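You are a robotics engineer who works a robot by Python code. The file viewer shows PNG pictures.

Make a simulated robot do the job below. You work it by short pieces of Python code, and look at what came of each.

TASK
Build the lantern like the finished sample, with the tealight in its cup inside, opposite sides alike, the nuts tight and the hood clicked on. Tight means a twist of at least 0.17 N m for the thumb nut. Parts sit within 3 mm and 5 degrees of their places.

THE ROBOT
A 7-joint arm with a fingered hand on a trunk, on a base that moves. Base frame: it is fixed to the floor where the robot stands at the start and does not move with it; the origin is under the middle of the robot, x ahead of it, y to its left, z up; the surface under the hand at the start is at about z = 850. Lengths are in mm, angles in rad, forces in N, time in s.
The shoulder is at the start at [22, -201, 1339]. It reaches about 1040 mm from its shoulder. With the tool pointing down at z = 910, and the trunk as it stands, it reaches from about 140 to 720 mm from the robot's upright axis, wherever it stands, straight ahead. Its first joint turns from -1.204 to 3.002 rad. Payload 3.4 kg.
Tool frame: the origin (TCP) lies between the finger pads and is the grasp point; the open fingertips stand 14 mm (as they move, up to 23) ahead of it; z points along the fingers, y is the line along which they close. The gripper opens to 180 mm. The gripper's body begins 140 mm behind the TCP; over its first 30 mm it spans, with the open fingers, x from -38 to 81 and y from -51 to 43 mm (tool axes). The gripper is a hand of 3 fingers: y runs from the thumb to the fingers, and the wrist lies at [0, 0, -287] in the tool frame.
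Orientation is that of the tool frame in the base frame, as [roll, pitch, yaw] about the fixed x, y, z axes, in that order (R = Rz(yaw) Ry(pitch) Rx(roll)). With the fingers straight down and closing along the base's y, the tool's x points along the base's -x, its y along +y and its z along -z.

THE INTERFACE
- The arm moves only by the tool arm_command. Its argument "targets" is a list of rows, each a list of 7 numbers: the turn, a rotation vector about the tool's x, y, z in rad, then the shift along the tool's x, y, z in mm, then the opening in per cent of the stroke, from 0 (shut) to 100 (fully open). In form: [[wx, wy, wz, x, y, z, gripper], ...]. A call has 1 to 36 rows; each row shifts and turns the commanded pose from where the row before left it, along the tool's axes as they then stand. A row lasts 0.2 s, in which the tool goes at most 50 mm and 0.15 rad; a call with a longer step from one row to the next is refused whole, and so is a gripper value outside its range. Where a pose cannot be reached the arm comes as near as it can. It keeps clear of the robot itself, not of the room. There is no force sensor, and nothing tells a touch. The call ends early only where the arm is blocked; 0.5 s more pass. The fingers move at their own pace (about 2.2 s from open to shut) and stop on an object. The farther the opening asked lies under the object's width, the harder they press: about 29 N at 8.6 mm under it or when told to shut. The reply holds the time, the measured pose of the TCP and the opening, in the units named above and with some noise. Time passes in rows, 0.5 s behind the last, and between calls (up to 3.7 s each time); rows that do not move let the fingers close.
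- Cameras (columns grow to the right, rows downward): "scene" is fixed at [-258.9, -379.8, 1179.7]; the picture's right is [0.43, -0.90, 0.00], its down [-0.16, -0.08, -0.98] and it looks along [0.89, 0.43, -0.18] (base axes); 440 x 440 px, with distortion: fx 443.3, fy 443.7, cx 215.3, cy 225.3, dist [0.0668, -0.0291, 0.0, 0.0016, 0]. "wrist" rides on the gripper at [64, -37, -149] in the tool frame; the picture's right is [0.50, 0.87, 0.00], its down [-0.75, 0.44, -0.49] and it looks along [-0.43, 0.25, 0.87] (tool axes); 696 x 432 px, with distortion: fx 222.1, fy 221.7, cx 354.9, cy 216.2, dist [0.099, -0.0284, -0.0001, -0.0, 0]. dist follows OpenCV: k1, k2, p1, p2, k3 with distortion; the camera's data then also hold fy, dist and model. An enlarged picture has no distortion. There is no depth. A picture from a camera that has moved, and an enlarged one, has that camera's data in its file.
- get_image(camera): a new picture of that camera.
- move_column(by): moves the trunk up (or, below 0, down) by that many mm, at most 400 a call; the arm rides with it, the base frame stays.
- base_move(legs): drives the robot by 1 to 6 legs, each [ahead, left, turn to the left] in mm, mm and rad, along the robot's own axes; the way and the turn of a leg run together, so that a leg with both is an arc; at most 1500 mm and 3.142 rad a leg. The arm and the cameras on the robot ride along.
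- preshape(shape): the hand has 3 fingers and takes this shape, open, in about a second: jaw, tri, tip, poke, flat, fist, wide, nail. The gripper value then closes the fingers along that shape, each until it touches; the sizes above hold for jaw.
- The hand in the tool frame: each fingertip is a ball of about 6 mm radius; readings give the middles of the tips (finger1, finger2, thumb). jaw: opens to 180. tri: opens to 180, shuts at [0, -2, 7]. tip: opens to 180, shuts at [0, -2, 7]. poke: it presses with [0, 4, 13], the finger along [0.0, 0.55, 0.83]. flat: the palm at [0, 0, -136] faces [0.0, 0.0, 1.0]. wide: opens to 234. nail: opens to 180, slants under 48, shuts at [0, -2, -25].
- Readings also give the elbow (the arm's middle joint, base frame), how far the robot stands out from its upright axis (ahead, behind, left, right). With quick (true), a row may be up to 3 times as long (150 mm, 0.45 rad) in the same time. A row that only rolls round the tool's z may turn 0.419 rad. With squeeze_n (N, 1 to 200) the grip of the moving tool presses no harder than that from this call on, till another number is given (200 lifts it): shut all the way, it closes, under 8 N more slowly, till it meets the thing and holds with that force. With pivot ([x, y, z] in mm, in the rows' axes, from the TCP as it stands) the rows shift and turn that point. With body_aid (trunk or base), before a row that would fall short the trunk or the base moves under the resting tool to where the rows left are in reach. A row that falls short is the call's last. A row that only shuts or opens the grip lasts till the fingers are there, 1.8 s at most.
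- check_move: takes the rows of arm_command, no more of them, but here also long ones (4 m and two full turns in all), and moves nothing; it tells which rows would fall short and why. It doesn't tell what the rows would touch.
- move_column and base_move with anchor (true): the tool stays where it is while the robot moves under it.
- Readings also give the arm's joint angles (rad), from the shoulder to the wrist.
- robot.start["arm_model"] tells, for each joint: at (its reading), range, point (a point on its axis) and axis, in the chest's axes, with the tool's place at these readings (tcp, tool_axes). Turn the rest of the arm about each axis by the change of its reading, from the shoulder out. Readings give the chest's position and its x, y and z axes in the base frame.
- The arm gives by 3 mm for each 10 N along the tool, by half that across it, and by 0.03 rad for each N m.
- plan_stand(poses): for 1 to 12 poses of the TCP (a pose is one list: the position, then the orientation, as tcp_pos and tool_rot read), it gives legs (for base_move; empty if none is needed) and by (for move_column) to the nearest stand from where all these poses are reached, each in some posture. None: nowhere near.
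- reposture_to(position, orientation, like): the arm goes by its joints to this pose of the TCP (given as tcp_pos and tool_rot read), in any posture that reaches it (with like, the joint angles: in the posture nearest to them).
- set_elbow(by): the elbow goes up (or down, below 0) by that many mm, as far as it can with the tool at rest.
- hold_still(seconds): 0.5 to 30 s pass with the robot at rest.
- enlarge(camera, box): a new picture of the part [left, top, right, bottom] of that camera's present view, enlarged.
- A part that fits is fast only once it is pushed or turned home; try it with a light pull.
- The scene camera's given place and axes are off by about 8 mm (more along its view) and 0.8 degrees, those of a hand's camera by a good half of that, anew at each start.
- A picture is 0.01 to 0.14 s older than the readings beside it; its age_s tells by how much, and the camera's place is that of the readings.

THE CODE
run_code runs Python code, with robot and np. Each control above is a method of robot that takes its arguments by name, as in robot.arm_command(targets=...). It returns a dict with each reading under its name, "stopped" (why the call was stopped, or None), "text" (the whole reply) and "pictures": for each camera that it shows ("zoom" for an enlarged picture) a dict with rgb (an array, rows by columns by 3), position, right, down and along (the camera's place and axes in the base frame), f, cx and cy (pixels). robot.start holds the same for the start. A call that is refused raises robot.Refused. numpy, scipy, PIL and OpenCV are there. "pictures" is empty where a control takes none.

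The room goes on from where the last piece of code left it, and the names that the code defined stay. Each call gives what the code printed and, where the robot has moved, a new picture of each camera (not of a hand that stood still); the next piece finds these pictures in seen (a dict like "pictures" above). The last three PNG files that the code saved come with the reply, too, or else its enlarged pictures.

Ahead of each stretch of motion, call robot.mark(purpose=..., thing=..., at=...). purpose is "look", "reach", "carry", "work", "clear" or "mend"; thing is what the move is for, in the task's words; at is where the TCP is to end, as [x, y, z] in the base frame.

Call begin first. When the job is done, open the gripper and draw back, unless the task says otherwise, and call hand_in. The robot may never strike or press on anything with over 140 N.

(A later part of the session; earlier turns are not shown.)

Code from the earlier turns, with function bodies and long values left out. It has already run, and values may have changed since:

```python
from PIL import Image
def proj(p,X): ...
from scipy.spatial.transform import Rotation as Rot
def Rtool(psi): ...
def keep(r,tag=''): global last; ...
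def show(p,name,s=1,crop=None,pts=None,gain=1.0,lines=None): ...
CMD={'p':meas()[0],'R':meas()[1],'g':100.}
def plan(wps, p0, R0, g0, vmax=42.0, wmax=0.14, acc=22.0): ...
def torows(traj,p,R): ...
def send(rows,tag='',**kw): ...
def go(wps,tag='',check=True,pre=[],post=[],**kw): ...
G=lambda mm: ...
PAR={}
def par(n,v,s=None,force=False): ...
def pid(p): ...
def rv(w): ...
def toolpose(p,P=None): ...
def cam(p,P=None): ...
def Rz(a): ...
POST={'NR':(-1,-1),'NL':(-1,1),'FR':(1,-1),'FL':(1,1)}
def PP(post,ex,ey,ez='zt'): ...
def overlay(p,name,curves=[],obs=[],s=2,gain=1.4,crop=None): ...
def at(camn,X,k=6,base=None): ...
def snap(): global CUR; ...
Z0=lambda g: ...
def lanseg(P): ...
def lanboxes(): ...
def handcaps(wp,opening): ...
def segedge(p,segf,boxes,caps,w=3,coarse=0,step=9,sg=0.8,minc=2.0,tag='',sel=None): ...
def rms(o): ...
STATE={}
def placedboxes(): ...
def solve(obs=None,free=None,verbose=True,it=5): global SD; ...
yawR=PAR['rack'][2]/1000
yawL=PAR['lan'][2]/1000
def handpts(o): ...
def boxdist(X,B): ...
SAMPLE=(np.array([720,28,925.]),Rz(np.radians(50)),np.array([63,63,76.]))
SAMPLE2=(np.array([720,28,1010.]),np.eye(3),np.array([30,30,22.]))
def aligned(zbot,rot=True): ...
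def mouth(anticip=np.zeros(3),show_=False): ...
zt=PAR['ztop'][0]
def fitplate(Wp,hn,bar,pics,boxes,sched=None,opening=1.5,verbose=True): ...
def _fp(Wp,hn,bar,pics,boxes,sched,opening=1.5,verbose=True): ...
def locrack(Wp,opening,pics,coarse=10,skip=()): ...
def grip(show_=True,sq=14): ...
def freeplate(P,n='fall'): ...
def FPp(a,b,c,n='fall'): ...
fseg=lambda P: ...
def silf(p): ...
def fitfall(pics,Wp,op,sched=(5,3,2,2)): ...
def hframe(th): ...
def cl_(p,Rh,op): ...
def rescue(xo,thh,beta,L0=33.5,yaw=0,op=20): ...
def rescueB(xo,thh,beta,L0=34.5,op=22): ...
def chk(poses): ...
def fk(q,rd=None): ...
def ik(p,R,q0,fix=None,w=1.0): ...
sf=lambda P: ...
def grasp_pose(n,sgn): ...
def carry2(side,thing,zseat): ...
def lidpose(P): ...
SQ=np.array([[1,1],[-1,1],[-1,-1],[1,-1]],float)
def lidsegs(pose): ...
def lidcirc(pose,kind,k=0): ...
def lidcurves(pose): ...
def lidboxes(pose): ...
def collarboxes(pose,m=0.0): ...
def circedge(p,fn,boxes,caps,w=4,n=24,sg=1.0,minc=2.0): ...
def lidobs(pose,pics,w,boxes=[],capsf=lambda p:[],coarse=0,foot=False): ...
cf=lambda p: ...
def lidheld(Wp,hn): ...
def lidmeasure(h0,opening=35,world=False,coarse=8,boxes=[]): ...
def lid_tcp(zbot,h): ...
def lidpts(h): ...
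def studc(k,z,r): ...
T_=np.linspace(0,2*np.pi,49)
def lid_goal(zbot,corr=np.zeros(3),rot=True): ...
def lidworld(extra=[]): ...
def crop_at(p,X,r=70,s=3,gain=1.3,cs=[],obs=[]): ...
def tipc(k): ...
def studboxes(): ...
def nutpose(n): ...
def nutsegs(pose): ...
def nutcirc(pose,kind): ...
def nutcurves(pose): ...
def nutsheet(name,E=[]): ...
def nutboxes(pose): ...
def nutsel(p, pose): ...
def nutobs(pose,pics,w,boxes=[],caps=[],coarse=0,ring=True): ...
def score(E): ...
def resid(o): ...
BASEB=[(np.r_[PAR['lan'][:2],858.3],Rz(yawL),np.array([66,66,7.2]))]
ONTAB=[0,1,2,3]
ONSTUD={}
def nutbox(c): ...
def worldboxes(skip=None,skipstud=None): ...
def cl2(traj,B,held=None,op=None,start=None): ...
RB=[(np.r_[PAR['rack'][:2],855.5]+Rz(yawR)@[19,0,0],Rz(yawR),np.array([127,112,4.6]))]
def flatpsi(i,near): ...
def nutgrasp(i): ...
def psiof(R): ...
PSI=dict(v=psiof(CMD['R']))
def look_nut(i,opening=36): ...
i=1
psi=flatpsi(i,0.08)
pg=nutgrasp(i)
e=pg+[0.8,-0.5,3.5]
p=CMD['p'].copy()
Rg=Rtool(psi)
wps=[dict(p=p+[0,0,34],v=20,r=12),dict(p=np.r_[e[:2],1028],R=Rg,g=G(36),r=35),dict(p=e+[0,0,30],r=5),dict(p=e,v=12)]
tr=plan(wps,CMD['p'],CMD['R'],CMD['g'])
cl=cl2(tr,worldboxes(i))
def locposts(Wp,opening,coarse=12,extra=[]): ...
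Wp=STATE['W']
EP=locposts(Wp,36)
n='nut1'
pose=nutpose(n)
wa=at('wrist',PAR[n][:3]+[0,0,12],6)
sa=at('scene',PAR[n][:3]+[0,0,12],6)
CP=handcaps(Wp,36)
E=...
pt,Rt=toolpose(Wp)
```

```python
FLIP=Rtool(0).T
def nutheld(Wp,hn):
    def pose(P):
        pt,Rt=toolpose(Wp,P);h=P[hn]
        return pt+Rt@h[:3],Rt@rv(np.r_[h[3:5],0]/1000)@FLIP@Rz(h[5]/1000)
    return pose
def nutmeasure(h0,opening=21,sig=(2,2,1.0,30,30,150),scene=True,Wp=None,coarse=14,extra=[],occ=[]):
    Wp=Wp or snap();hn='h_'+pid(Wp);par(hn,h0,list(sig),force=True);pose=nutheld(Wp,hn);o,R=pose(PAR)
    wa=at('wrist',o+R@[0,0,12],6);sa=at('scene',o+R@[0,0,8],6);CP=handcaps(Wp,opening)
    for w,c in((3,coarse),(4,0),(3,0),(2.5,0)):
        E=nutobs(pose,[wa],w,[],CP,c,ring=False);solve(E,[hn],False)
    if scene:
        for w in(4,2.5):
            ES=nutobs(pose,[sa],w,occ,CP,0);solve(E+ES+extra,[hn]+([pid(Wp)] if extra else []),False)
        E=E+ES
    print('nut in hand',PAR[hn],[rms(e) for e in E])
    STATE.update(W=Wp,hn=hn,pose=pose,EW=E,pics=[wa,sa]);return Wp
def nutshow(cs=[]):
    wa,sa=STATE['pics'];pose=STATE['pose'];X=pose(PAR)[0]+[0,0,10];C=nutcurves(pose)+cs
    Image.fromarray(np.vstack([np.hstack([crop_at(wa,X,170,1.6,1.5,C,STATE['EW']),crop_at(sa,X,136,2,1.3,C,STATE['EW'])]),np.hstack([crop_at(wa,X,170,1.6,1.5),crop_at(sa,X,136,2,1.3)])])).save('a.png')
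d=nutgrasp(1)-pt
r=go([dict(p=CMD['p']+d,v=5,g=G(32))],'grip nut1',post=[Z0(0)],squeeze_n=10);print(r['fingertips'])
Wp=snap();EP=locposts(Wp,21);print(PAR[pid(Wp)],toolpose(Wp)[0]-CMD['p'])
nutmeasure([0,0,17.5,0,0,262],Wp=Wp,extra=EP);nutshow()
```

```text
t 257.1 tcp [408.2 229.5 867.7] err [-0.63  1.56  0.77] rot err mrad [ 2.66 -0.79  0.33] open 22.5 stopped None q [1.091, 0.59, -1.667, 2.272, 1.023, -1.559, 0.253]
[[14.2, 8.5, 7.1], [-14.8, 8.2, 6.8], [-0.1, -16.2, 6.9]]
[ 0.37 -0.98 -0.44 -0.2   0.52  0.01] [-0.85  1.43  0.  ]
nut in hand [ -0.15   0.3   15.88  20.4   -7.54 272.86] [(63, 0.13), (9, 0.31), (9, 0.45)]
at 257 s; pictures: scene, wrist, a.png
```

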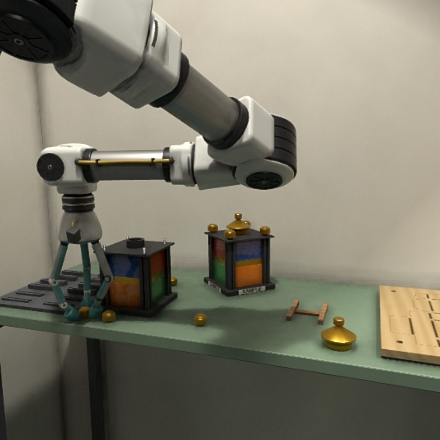

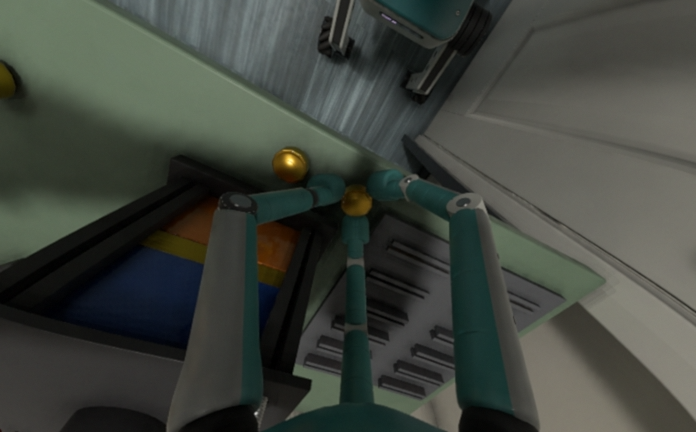

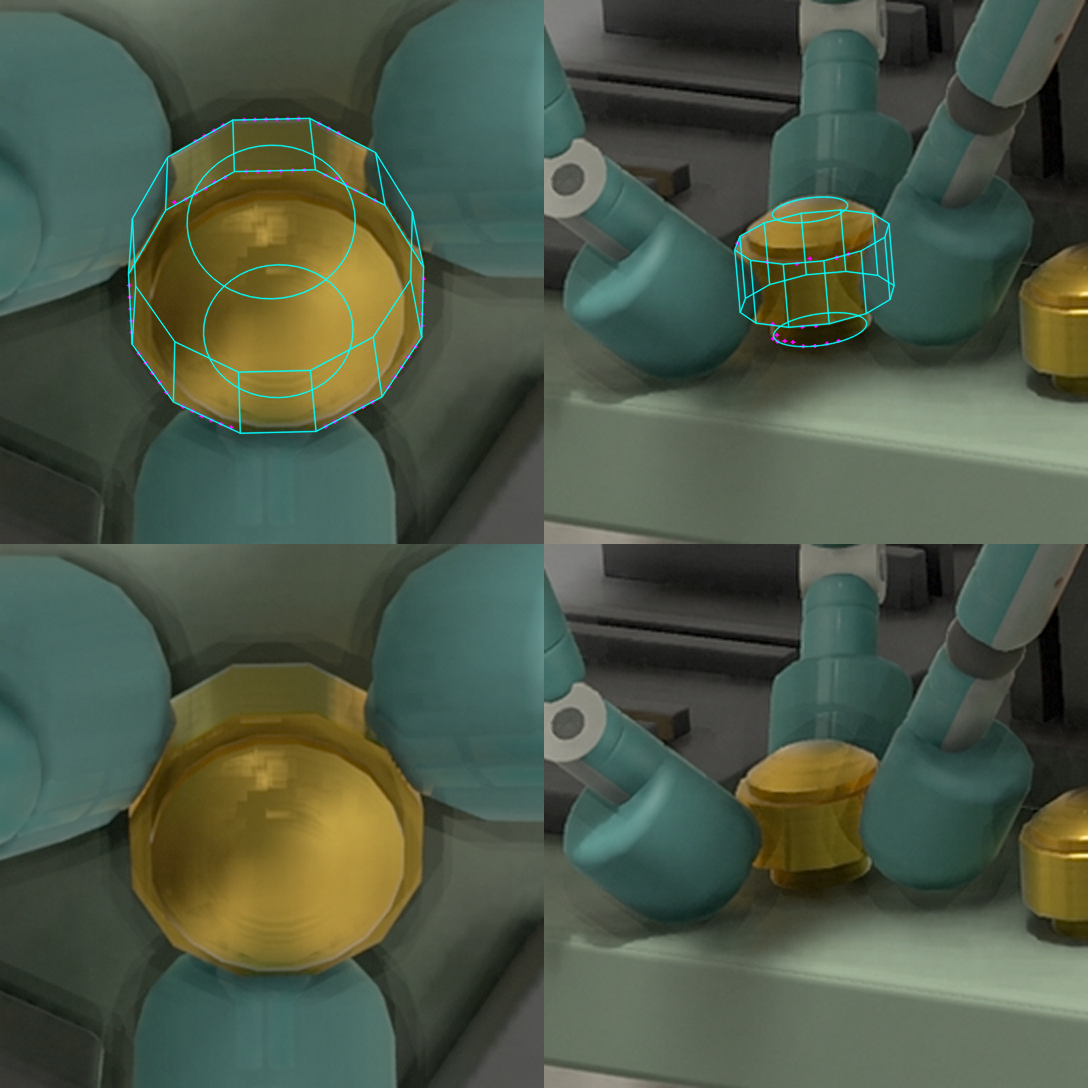

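```python
ZLID=PAR['lid'][2];ZTIP=zt+PAR['hs'][0]
def stud(k): return PP(k,'0','0','0')(PAR)
def loclid(Wp,opening,k0,coarse=12,nutocc=[]):
    c0=cam(Wp);o,R=lidpose(PAR);pics=[]
    def inview(X,m=20):
        u,v=proj(c0,X)[0];return (X-c0['position'])@c0['along']>60 and m<u<696-m and m<v<432-m and (X-c0['position'])@c0['along']/np.linalg.norm(X-c0['position'])>0.5
    for X,k in [(o+R@np.r_[SQ[j]*50,4],4) for j in range(4)]+[(o+[0,0,12],4)]:
        if inview(X): pics.append(at('wrist',X,k))
    CP=handcaps(Wp,opening);OC=list(nutocc)
    for k,z in ONSTUD.items():
        if k!=k0: OC+=[(b[0],b[1],b[2]+1.5) for b in nutbox(stud(k)+[0,0,z])]
    OC+=[(b[0],b[1],b[2]+[3,1.5,6]) for b in nutbox(stud(k0)+[0,0,ZLID+6])]
    for w,c in((3,coarse),(4,0),(3,0),(2,0)):
        E=[]
        for p in pics:
            E.append(segedge(p,lidsegs(lidpose),lidboxes(lidpose)+collarboxes(lidpose,2)+OC+studboxes(),CP,w,c,sg=1.6,step=14))
            if c: continue
            E+=[circedge(p,lidcirc(lidpose,k),OC,CP,w,30,sg=1.2) for k in('top','in')]
            E+=[circedge(p,tipc(k),OC+collarboxes(lidpose,2),CP,w+1,12,sg=0.6) for k in POST if k not in ONSTUD and k!=k0]
        E=[e for e in E if e];solve(E,[pid(Wp)],False)
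    pt,Rt=toolpose(Wp);print('loc',PAR[pid(Wp)],'tool err',pt-CMD['p'],(Rot.from_matrix(Rt@CMD['R'].T).as_rotvec()*1000),'n',sum(len(e[2]) for e in E),'med',np.median(np.abs(np.concatenate([resid(e) for e in E]))).round(2))
    STATE['LP']=pics;STATE['EL']=E;return E
def nutreport(k):
    o,R=STATE['pose'](PAR);pt,Rt=toolpose(STATE['W'])
    print('nut foot vs stud',(o-stud(k))[:2],'over tip %.2f over lid %.2f'%(o[2]-ZTIP,o[2]-ZLID),'tilt',R[:2,2]*1000,'| tcp vs stud',(pt-stud(k))[:2],'z over lid %.2f'%(pt[2]-ZLID))
def nutpts(h): return np.array([[h[0],h[1],h[2]-10.5,12.8],[h[0],h[1],h[2]-6,7.8]])
h=PAR[STATE['hn']].copy();k='NL';psi=np.radians(130);RT=Rtool(psi);pT=stud(k)+[0,0,ZTIP+3.5+h[2]]+[0.8,-1.0,-1.0]
p=CMD['p'].copy();R0=CMD['R'].copy();dpsi=psi-PSI['v']
wps=[dict(p=p+[0,0,12],v=10),dict(p=np.r_[p[:2],1005],r=15),dict(p=np.r_[0.75*p[:2]+0.25*pT[:2],1028],R=Rtool(PSI['v']+0.25*dpsi),r=12),dict(p=pT+[0,0,14],R=RT,r=6),dict(p=pT,v=8)]
tr=plan(wps,CMD['p'],CMD['R'],0);cl=cl2(tr,worldboxes(1),nutpts(h),22);print(len(tr),cl);assert min(cl[:-3])>=5
robot.mark(purpose='carry',thing='thumb nut',at=(stud(k)+[0,0,ZTIP+h[2]]).round(1).tolist())
r=go(wps,'carry nut1');PSI['v']=psi;ONTAB.remove(1);print(r['fingertips'],r["joints allow a turn about the tool's z of"])
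Wp=snap();EL=loclid(Wp,22,k);nutmeasure(h,Wp=Wp,extra=EL);nutreport(k);nutshow([studc(k,ZTIP,2)(PAR,T_)])
overlay(Wp,'b.png',lidcurves(lidpose),s=1.5)
```

```text
23 [7, 10, 19, 13, 11, 21, 26, 29, 29, 27, 25, 24, 22, 21, 19, 18, 16, 15, 15, 14, 13, 7, 0]
t 262.1 tcp [ 459.6  216.3 1012.3] err [-0.89  1.88  2.35] rot err mrad [ 6.54 -3.12  0.65] open 20.6 stopped None q [1.384, 0.649, -1.492, 2.313, 1.426, -1.644, -1.995]
[[14.2, 9.2, 7.3], [-14.8, 8.6, 8.0], [0.5, -14.9, 7.4]] [5.061, -0.873]
loc [ 0.01  0.77  0.45  0.   -0.15 -0.78] tool err [-0.17  0.76  1.42] [ 3.56 -2.91  3.12] n 174 med 0.32
nut in hand [ -0.19  -0.13  16.55  47.78 -15.91 269.75] [(51, 0.87), (4, 0.32), (14, 1.59)]
nut foot vs stud [0.65 0.04] over tip 3.21 over lid 14.35 tilt [-29.41 -46.3 ] | tcp vs stud [ 0.62 -0.24] z over lid 30.90
at 262 s; pictures: scene, wrist, a.png, b.png
```

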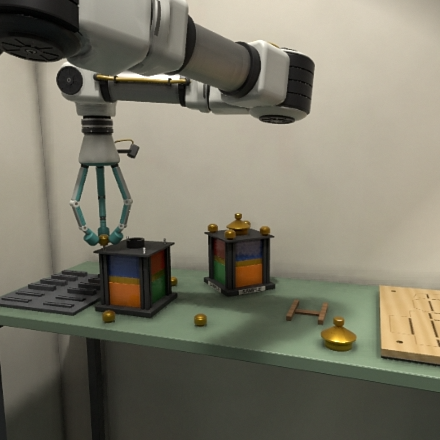

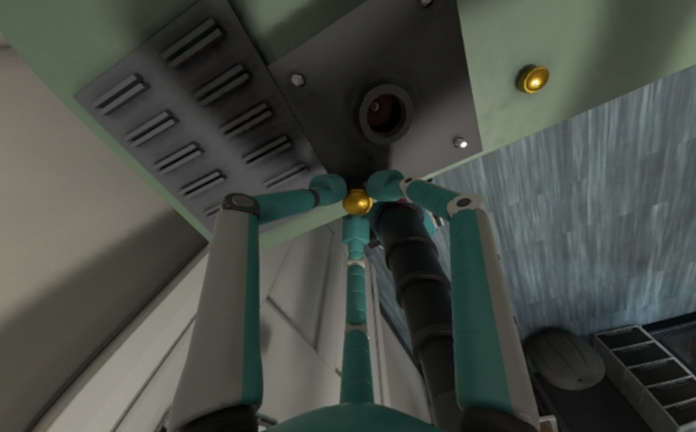

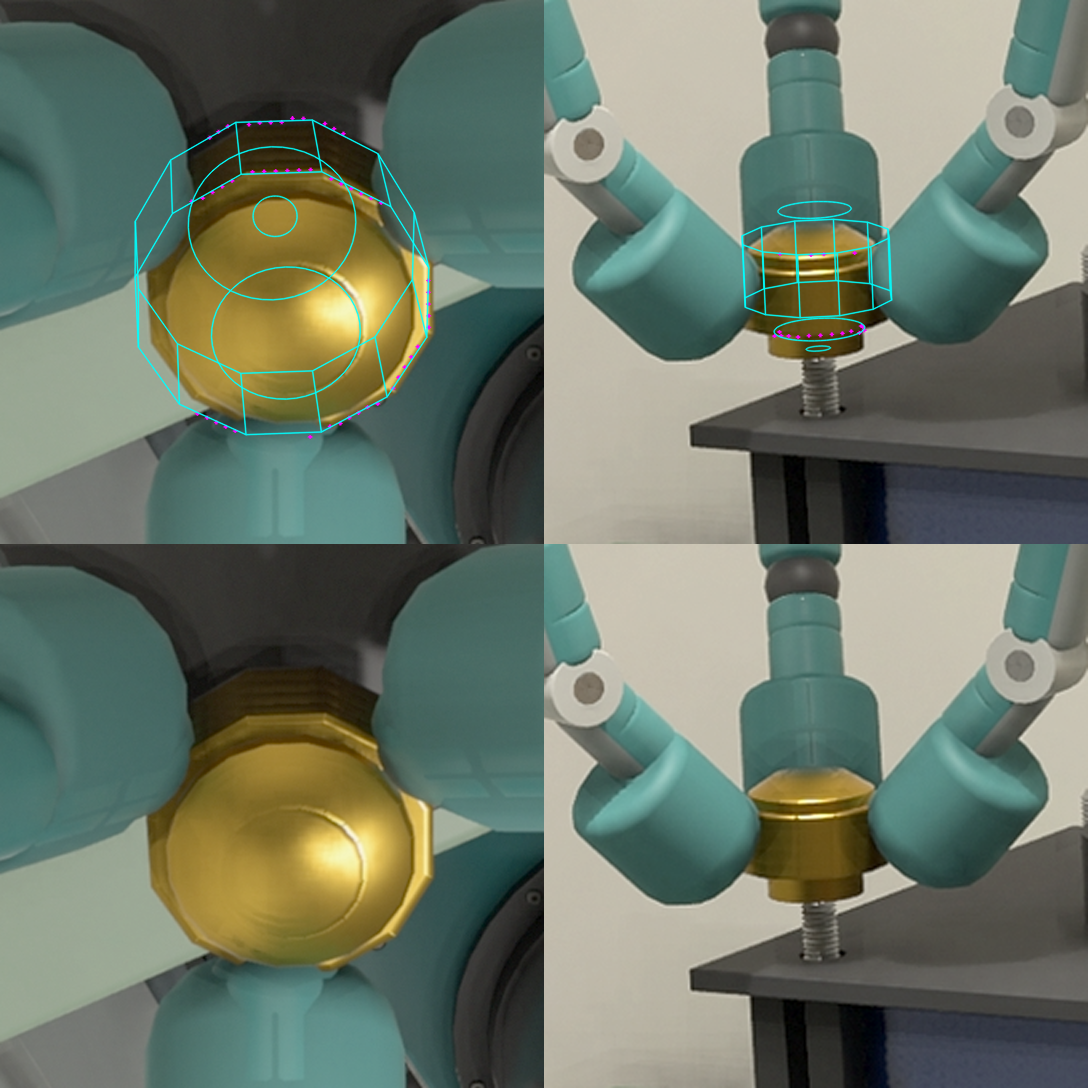

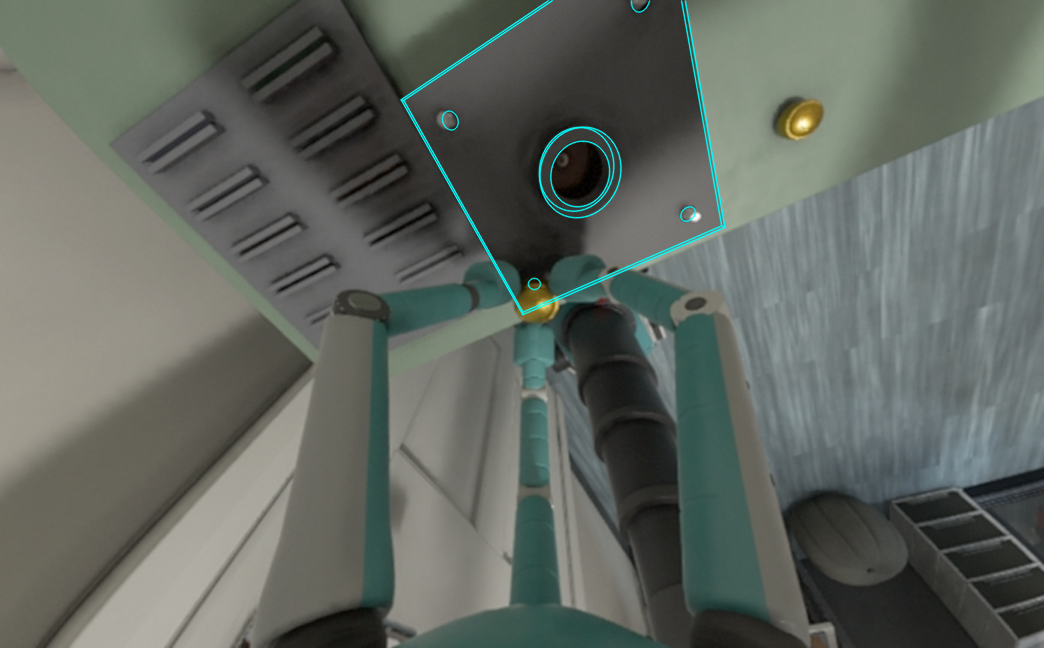

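```python
Wp=snap();EL=loclid(Wp,22,k);nutmeasure([-0.2,1.0,19.3,0,0,262],Wp=Wp,extra=EL);nutreport(k);nutshow([studc(k,ZTIP,2)(PAR,T_)])
```

```text
loc [-0.02  0.77  0.44  0.1  -0.3  -0.47] tool err [-0.2   0.75  1.41] [ 3.66 -3.06  3.43] n 175 med 0.29
nut in hand [ -1.12   1.9   20.09   6.25 -22.83 280.03] [(47, 0.25), (7, 0.59), (15, 1.35)]
nut foot vs stud [-1.51 -0.54] over tip -0.27 over lid 10.87 tilt [  7.07 -25.34] | tcp vs stud [ 0.61 -0.25] z over lid 30.96
at 262 s; pictures: a.png
```

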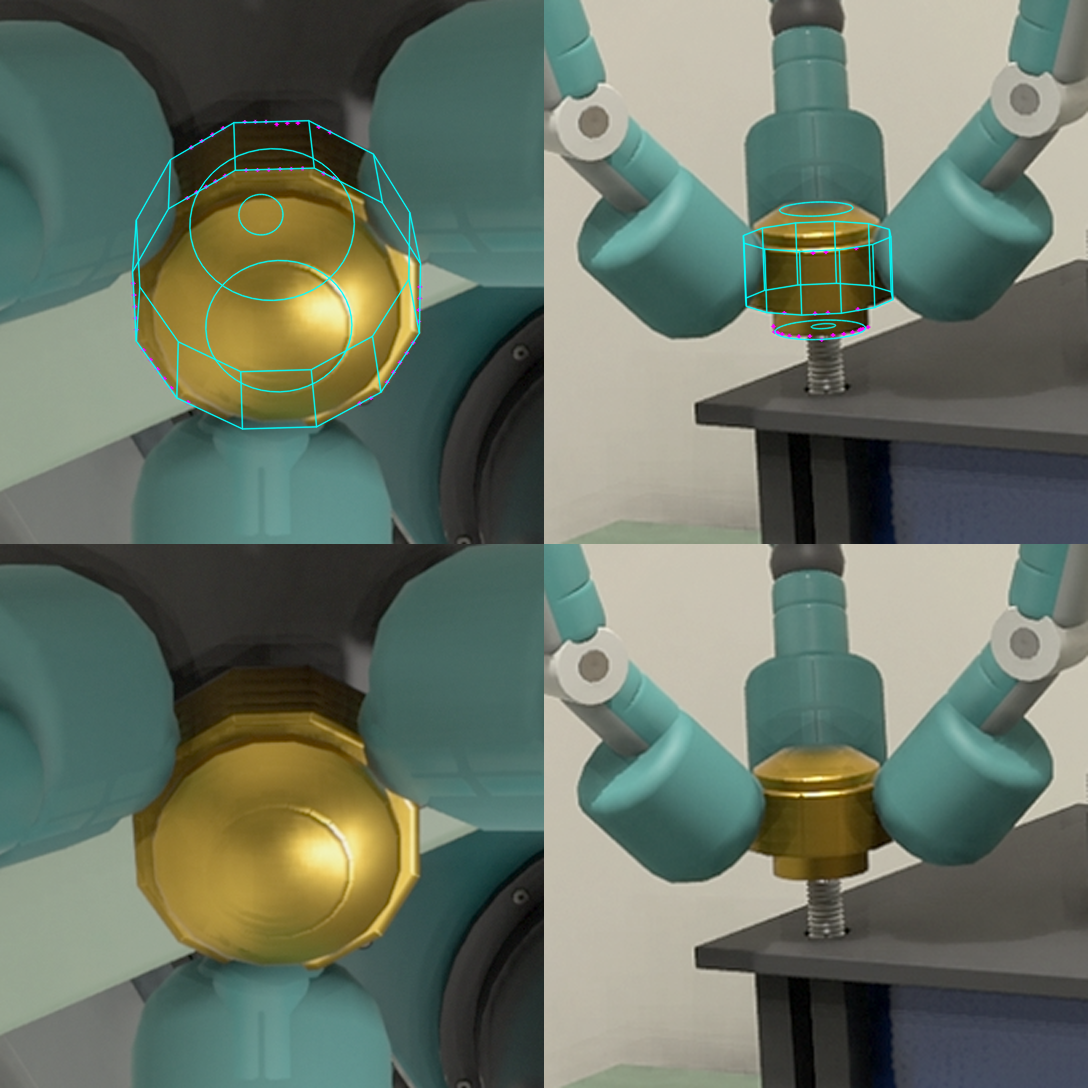

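```python
p=CMD['p'].copy();lat=np.array([1.3,0.5,0])
send(torows([(p+lat+[0,0,-0.3],CMD['R'],0),(p+lat+[0,0,-1.6],CMD['R'],0),(p+lat+[0,0,-3.2],CMD['R'],0)],CMD['p'],CMD['R']),'nut on stud');print(last['fingertips'])
def nutlook(k,h0=None,opening=22,show_=True):
    h0=PAR[STATE['hn']].copy() if h0 is None else h0
    Wp=snap();EL=loclid(Wp,opening,k);best=None
    for dz in(0,-2,2):
        PAR.pop('h_'+pid(Wp),None);pp=PAR[pid(Wp)].copy()
        with contextlib.redirect_stdout(io.StringIO()): nutmeasure(h0+[0,0,dz,0,0,0],opening,Wp=Wp,extra=EL)
        s=score(STATE['EW'][:1])+3*score(STATE['EW'][1:])
        if best is None or s>best[0]: best=(s,PAR[STATE['hn']].copy(),PAR[pid(Wp)].copy(),STATE['EW'],STATE['pics'])
        PAR[pid(Wp)]=pp
    PAR[STATE['hn']]=best[1];PAR[pid(Wp)]=best[2];STATE['EW']=best[3];STATE['pics']=best[4]
    print('nut in hand',best[1],'score %.0f'%best[0],[rms(e) for e in best[3]]);nutreport(k)
    if show_: nutshow([studc(k,ZTIP,2)(PAR,T_)])
import contextlib,io
nutlook(k)
```

```text
t 263.2 tcp [ 461.4  215.4 1008.2] err [-0.39  0.48  1.45] rot err mrad [ 6.54 -3.12  0.65] open 20.5 stopped None q [1.377, 0.649, -1.496, 2.306, 1.417, -1.641, -1.998]
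[[14.2, 9.2, 7.3], [-14.8, 8.6, 8.0], [0.5, -14.9, 7.4]]
loc [-0.37 -0.34  0.39 -0.32 -0.22  0.07] tool err [0.05 0.55 1.15] [ 4.54 -2.04  2.3 ] n 168 med 0.27
nut in hand [ -1.03   1.74  19.88   8.45 -25.51 295.07] score 62 [(50, 0.32), (8, 0.67), (14, 1.53)]
nut foot vs stud [ 0.2  -0.18] over tip -3.49 over lid 7.64 tilt [  8.16 -29.79] | tcp vs stud [2.16 0.05] z over lid 27.53
at 263 s; pictures: scene, wrist, a.png
```

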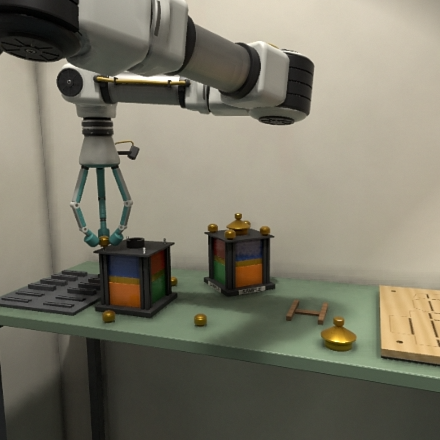

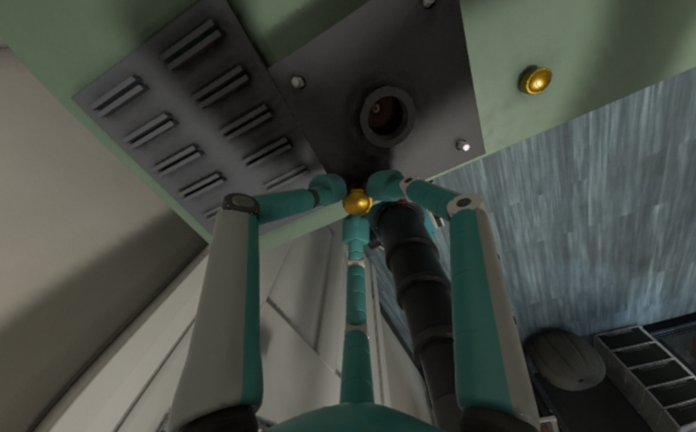

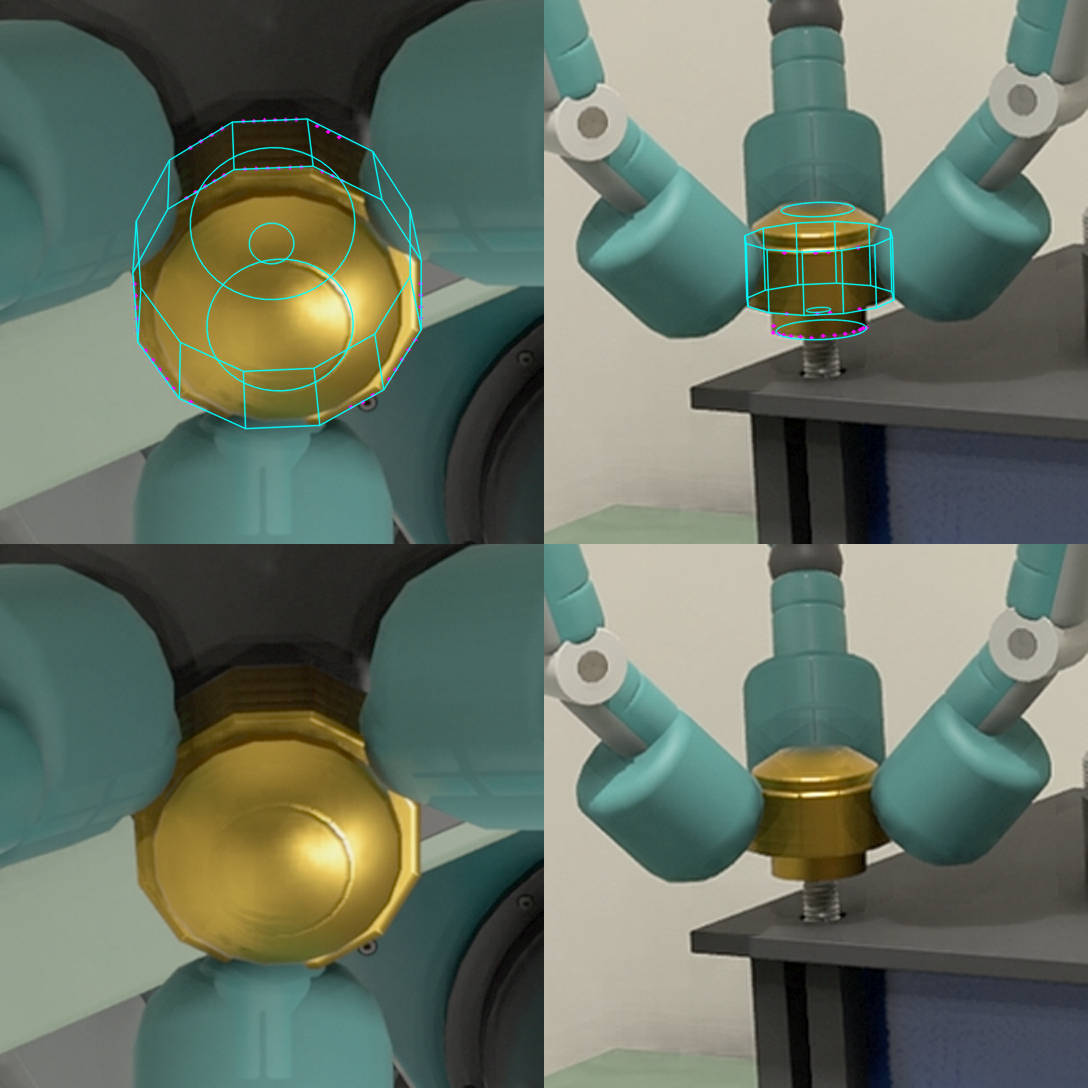

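```python
p=CMD['p'].copy();lat=np.array([-0.6,0,0])
send(torows([(p+lat*0.5+[0,0,-1.5],CMD['R'],0),(p+lat+[0,0,-3.2],CMD['R'],0)],CMD['p'],CMD['R']),'nut on stud');print(last['fingertips'])
nutlook(k)
```

```text
t 264.1 tcp [ 461.4  216.1 1004.5] err [0.21 1.18 0.95] rot err mrad [ 6.54 -3.12  0.65] open 22.3 stopped None q [1.372, 0.649, -1.501, 2.307, 1.407, -1.637, -1.998]
[[14.5, 7.6, 7.1], [-14.8, 8.6, 8.0], [0.5, -14.9, 7.4]]
loc [-0.52  1.44  0.96  0.05 -0.43 -0.85] tool err [0.04 0.82 0.71] [ 3.31 -3.37  2.45] n 151 med 0.34
nut in hand [ -0.77   1.41  20.11   1.87  -2.17 290.05] score 74 [(51, 0.17), (8, 0.64), (15, 0.93)]
nut foot vs stud [0.03 0.06] over tip -7.40 over lid 3.74 tilt [-3.36 -6.31] | tcp vs stud [1.54 0.32] z over lid 23.85
at 264 s; pictures: scene, wrist, a.png
```

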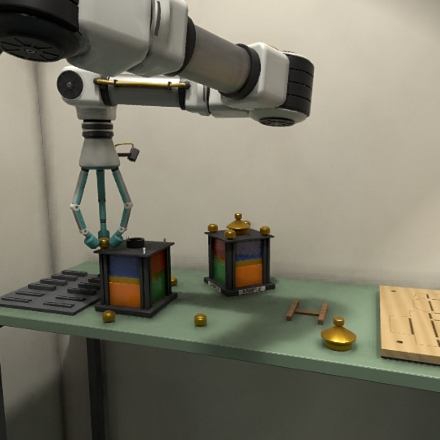

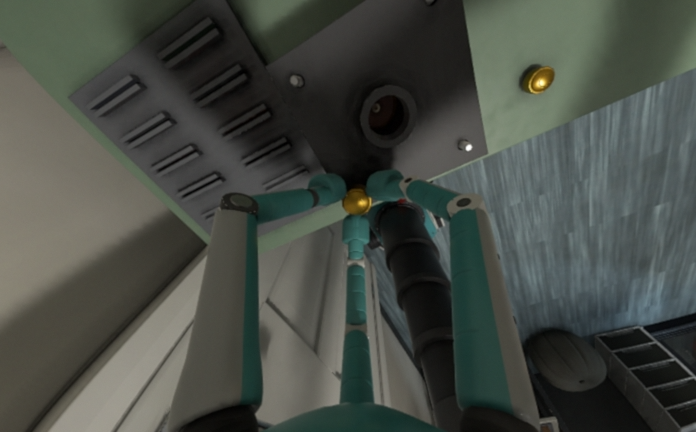

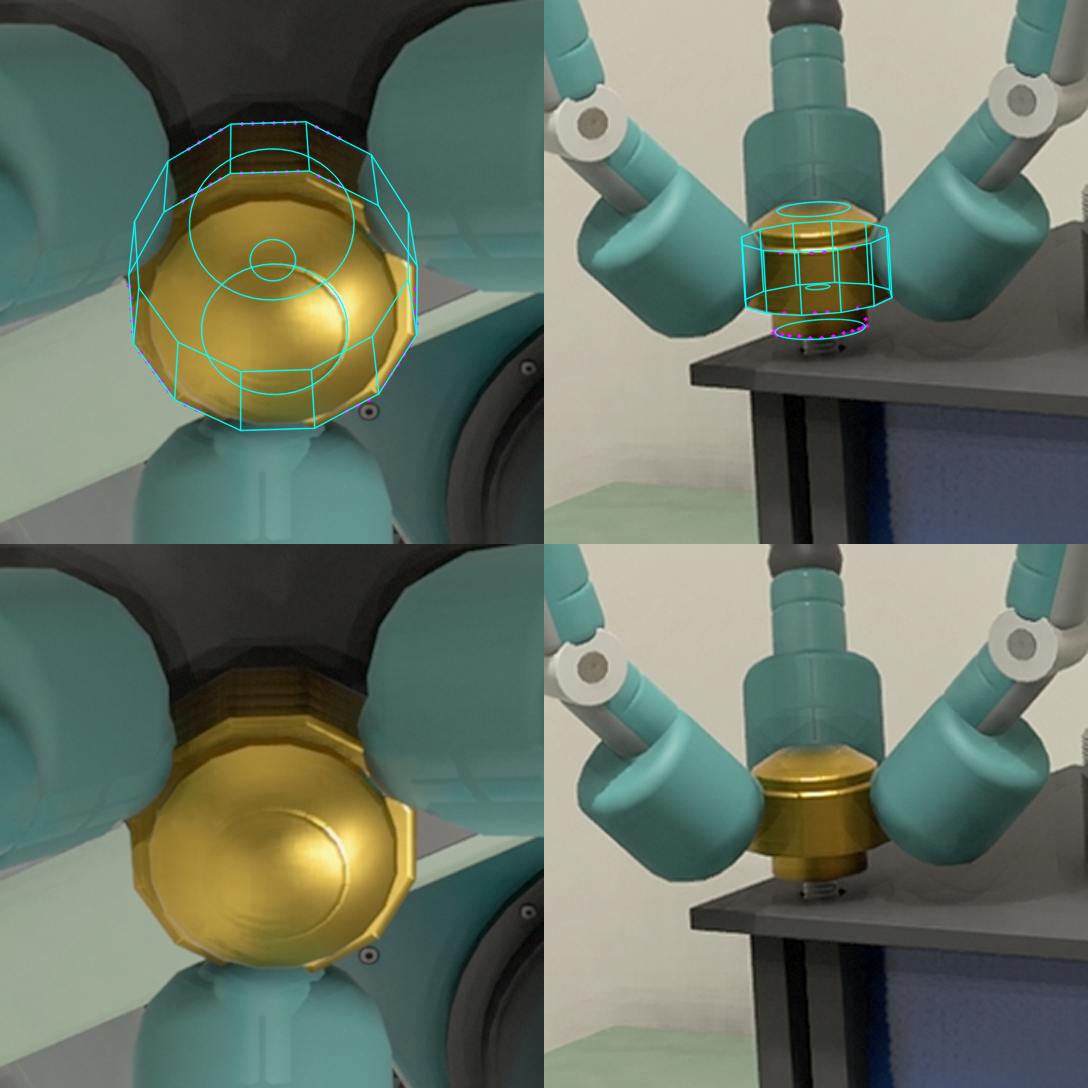

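```python
p=CMD['p'].copy();lat=np.array([-1.1,-0.2,0])
send(torows([(p+lat*0.5+[0,0,-1.5],CMD['R'],0),(p+lat+[0,0,-3.0],CMD['R'],0)],CMD['p'],CMD['R']),'nut on stud');print(last['fingertips'])
nutlook(k)
```

```text
t 265.1 tcp [ 460.4  215.4 1004.3] err [0.31 0.68 3.75] rot err mrad [ 7.83 -4.65  1.65] open 21.9 stopped None q [1.37, 0.651, -1.503, 2.311, 1.401, -1.635, -1.997]
[[14.8, 8.6, 6.8], [-15.4, 8.4, 6.3], [0.5, -14.9, 7.4]]
loc [ 0.71 -0.03 -0.15 -0.05 -0.12  0.26] tool err [0.65 0.63 3.  ] [ 5.85 -5.41  2.27] n 165 med 0.28
nut in hand [ -0.74   0.86  19.26  -4.1   -0.16 294.26] score 78 [(50, 0.12), (8, 0.68), (14, 0.87)]
nut foot vs stud [0.02 0.05] over tip -7.27 over lid 3.87 tilt [-2.14 -3.4 ] | tcp vs stud [ 1.05 -0.07] z over lid 23.13
at 265 s; pictures: scene, wrist, a.png
```

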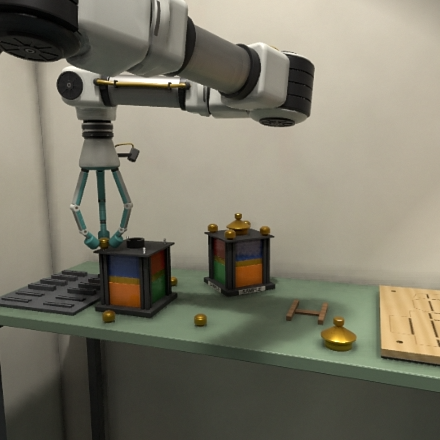

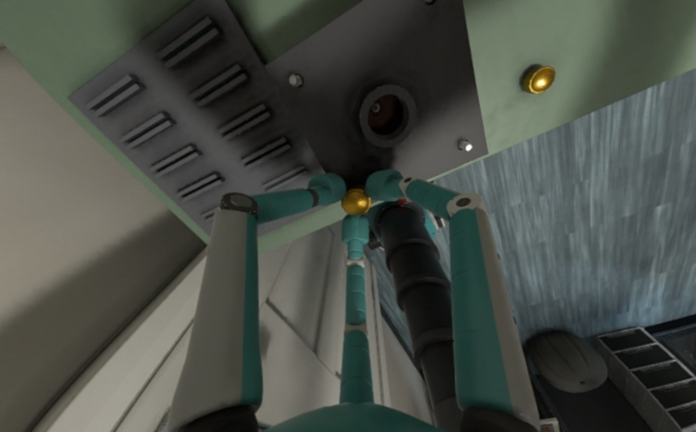

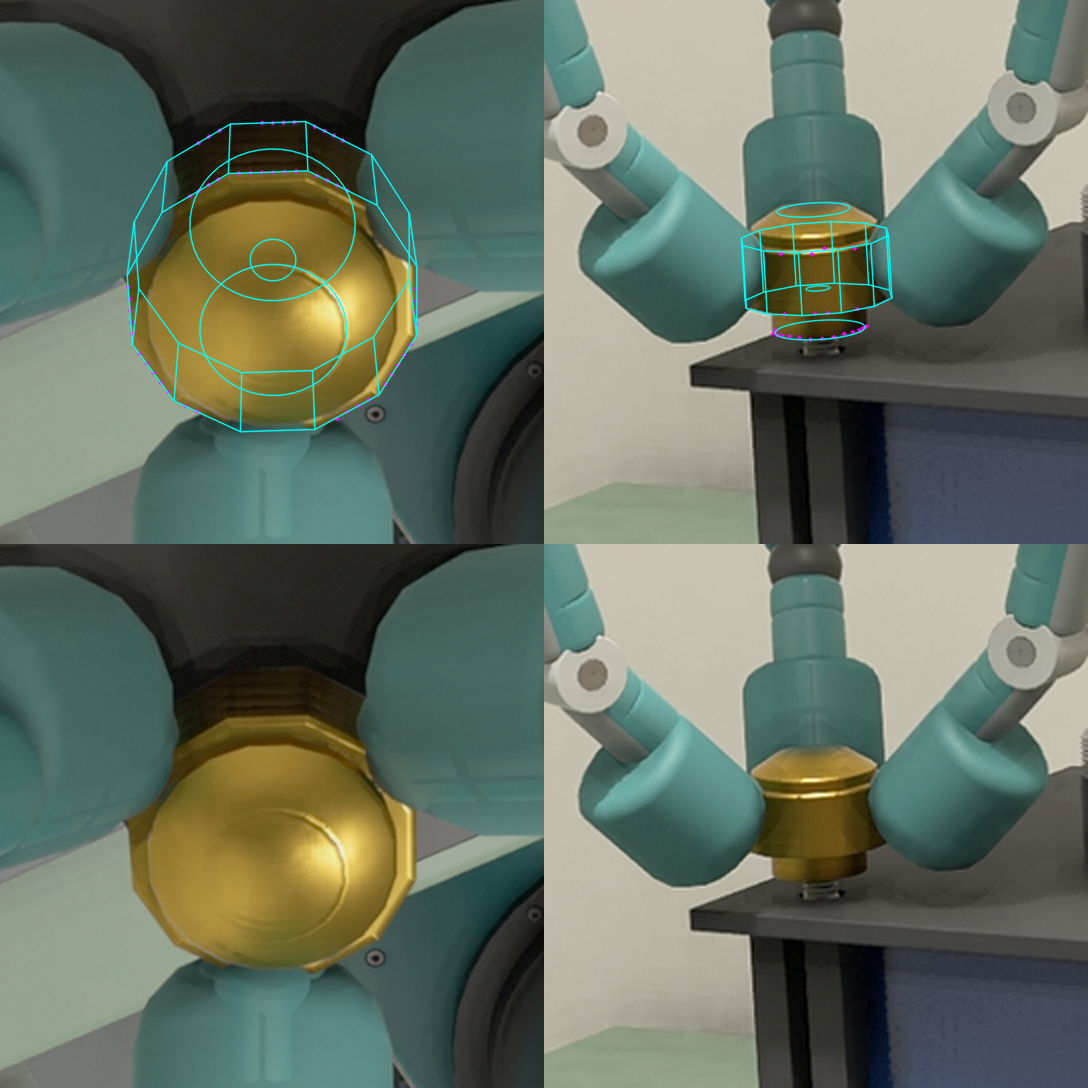

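```python
def rollrows(a,g,ease=True):
    n=int(np.ceil((abs(a)-0.41)/0.41))+2 if ease and abs(a)>0.82 else int(np.ceil(abs(a)/0.41))
    w=np.ones(n)
    if ease and n>2: w[[0,-1]]=0.5
    return [[0,0,float(a*x/w.sum()),0,0,0,g] for x in w]
def roll(a,g,tag='turn',pre=[],post=[],**kw):
    rows=pre+rollrows(a,g)+post;c=robot.check_move(targets=rows)
    if 'every row is in reach' not in c['text']: print(c['text']);raise RuntimeError('reach')
    r=send(rows,tag,**kw);PSI['v']-=a;print(r['fingertips'],r["joints allow a turn about the tool's z of"]);return r
robot.mark(purpose='work',thing='thumb nut',at=(stud(k)+[0,0,ZLID+19]).round(1).tolist())
roll(np.radians(280),0)
h=PAR[STATE['hn']].copy();h[2]+=0.3;nutlook(k,h)
```

```text
t 268.4 tcp [ 459.8  217.8 1003.1] err [-0.29  3.08  2.55] rot err mrad [ 4.48  1.43 -1.6 ] open 22.9 stopped None q [1.237, 0.628, -1.368, 2.306, 1.363, -1.751, 2.876]
[[14.8, 8.6, 6.8], [-14.0, 9.3, 7.2], [0.5, -15.2, 5.9]] [0.175, -5.76]
loc [-0.21  0.31  0.33  1.21  0.09 -0.53] tool err [-0.5   2.05  2.15] [ 2.99 -1.03 -2.48] n 204 med 0.19
nut in hand [ -0.38   1.17  19.02  -2.5    0.91 315.49] score 63 [(54, 0.13), (3, 0.21), (6, 1.01)]
nut foot vs stud [0.18 0.2 ] over tip -7.88 over lid 3.26 tilt [-3.04 -1.32] | tcp vs stud [-0.1   1.35] z over lid 22.28
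at 268 s; pictures: scene, wrist, a.png
```

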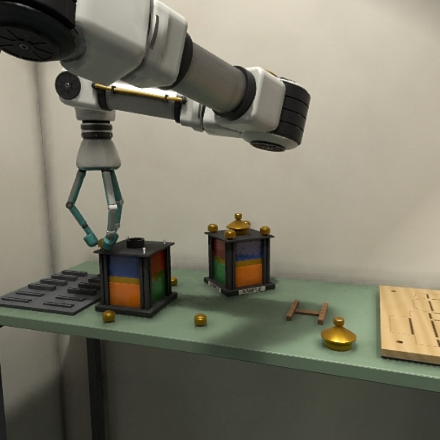

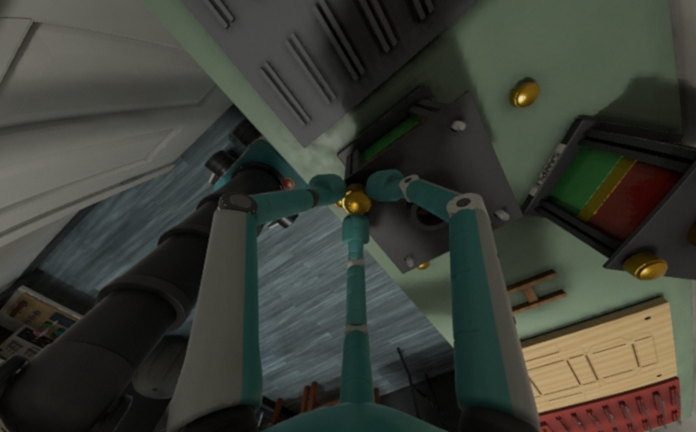

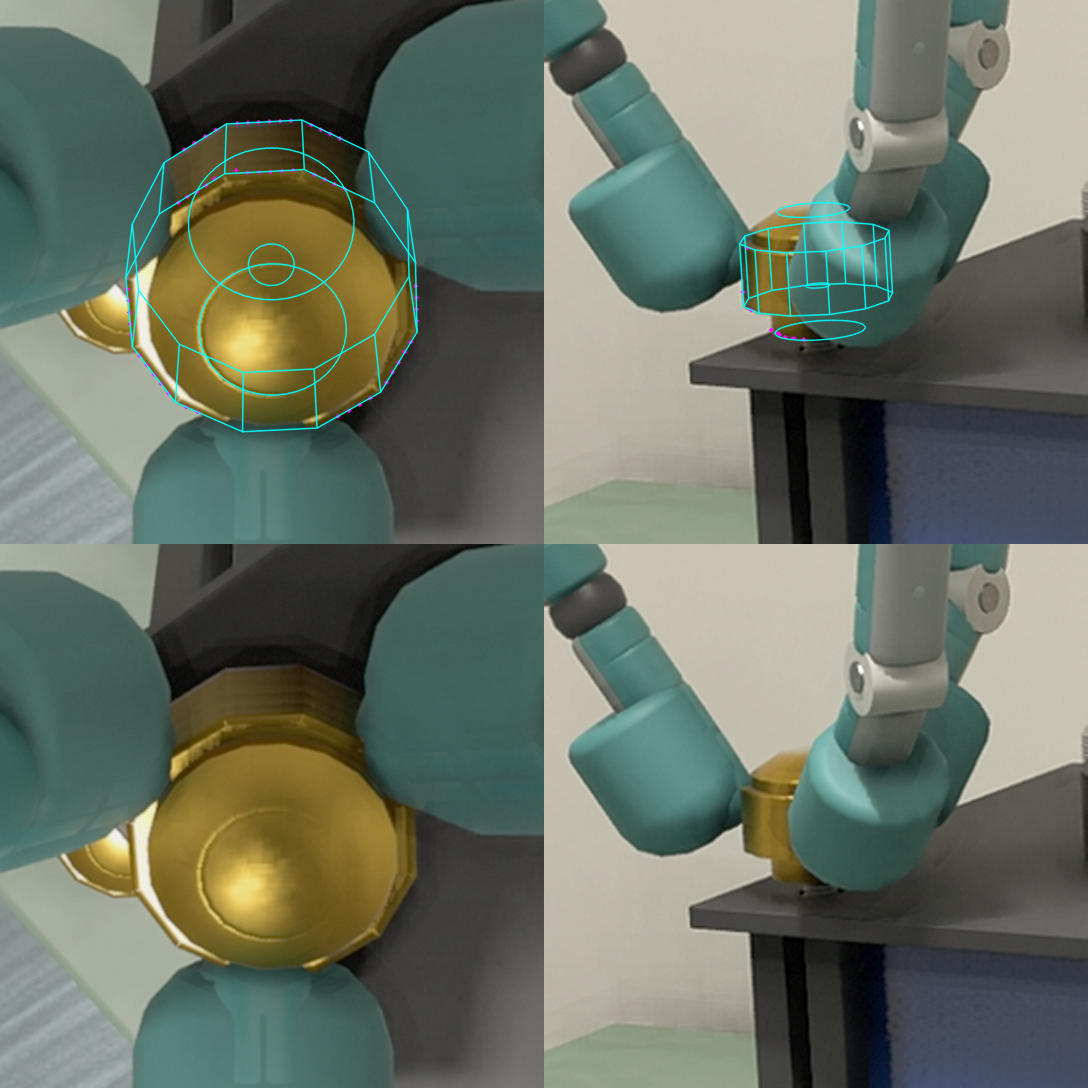

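```python
def stroke(back,fwd,shift=np.zeros(3),sq=10,tag='stroke'):
    Rb=CMD['R']@rv([0,0,-back]);s=Rb.T@np.array(shift,float)
    rows=[Z0(G(32))]+rollrows(-back,G(32))+[[0,0,0,*map(float,s),G(28)],Z0(0)]+rollrows(fwd,0)
    assert len(rows)<=36,len(rows)
    c=robot.check_move(targets=rows)
    if 'every row is in reach' not in c['text']: print(c['text']);raise RuntimeError('reach')
    r=send(rows,tag,squeeze_n=sq);PSI['v']+=back-fwd;print(r['fingertips'],r["joints allow a turn about the tool's z of"]);return r
stroke(np.radians(330),np.radians(330),[-0.4,-0.6,-0.3])
h=PAR[STATE['hn']].copy();h[2]=18.3;nutlook(k,h)
```

```text
t 277.4 tcp [ 461.3  215.1 1000.4] err [1.61 0.98 0.15] rot err mrad [4.84 2.8  2.4 ] open 23.9 stopped None q [1.234, 0.634, -1.37, 2.307, 1.36, -1.747, 2.868]
[[14.8, 8.6, 6.8], [-12.7, 7.9, 7.3], [0.1, -17.5, 6.3]] [0.175, -5.76]
loc [-1.04 -0.04  0.21  0.54  0.75  0.19] tool err [ 0.11  0.52 -0.07] [ 3.85 -0.24  3.76] n 202 med 0.21
nut in hand [ -0.32  -0.38  20.07  28.29   3.41 350.3 ] score 48 [(52, 0.47), (12, 0.71)]
nut foot vs stud [-0.35 -0.54] over tip -11.46 over lid -0.33 tilt [ 11.04 -29.96] | tcp vs stud [ 0.11 -0.78] z over lid 19.75
at 277 s; pictures: scene, wrist, a.png
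```

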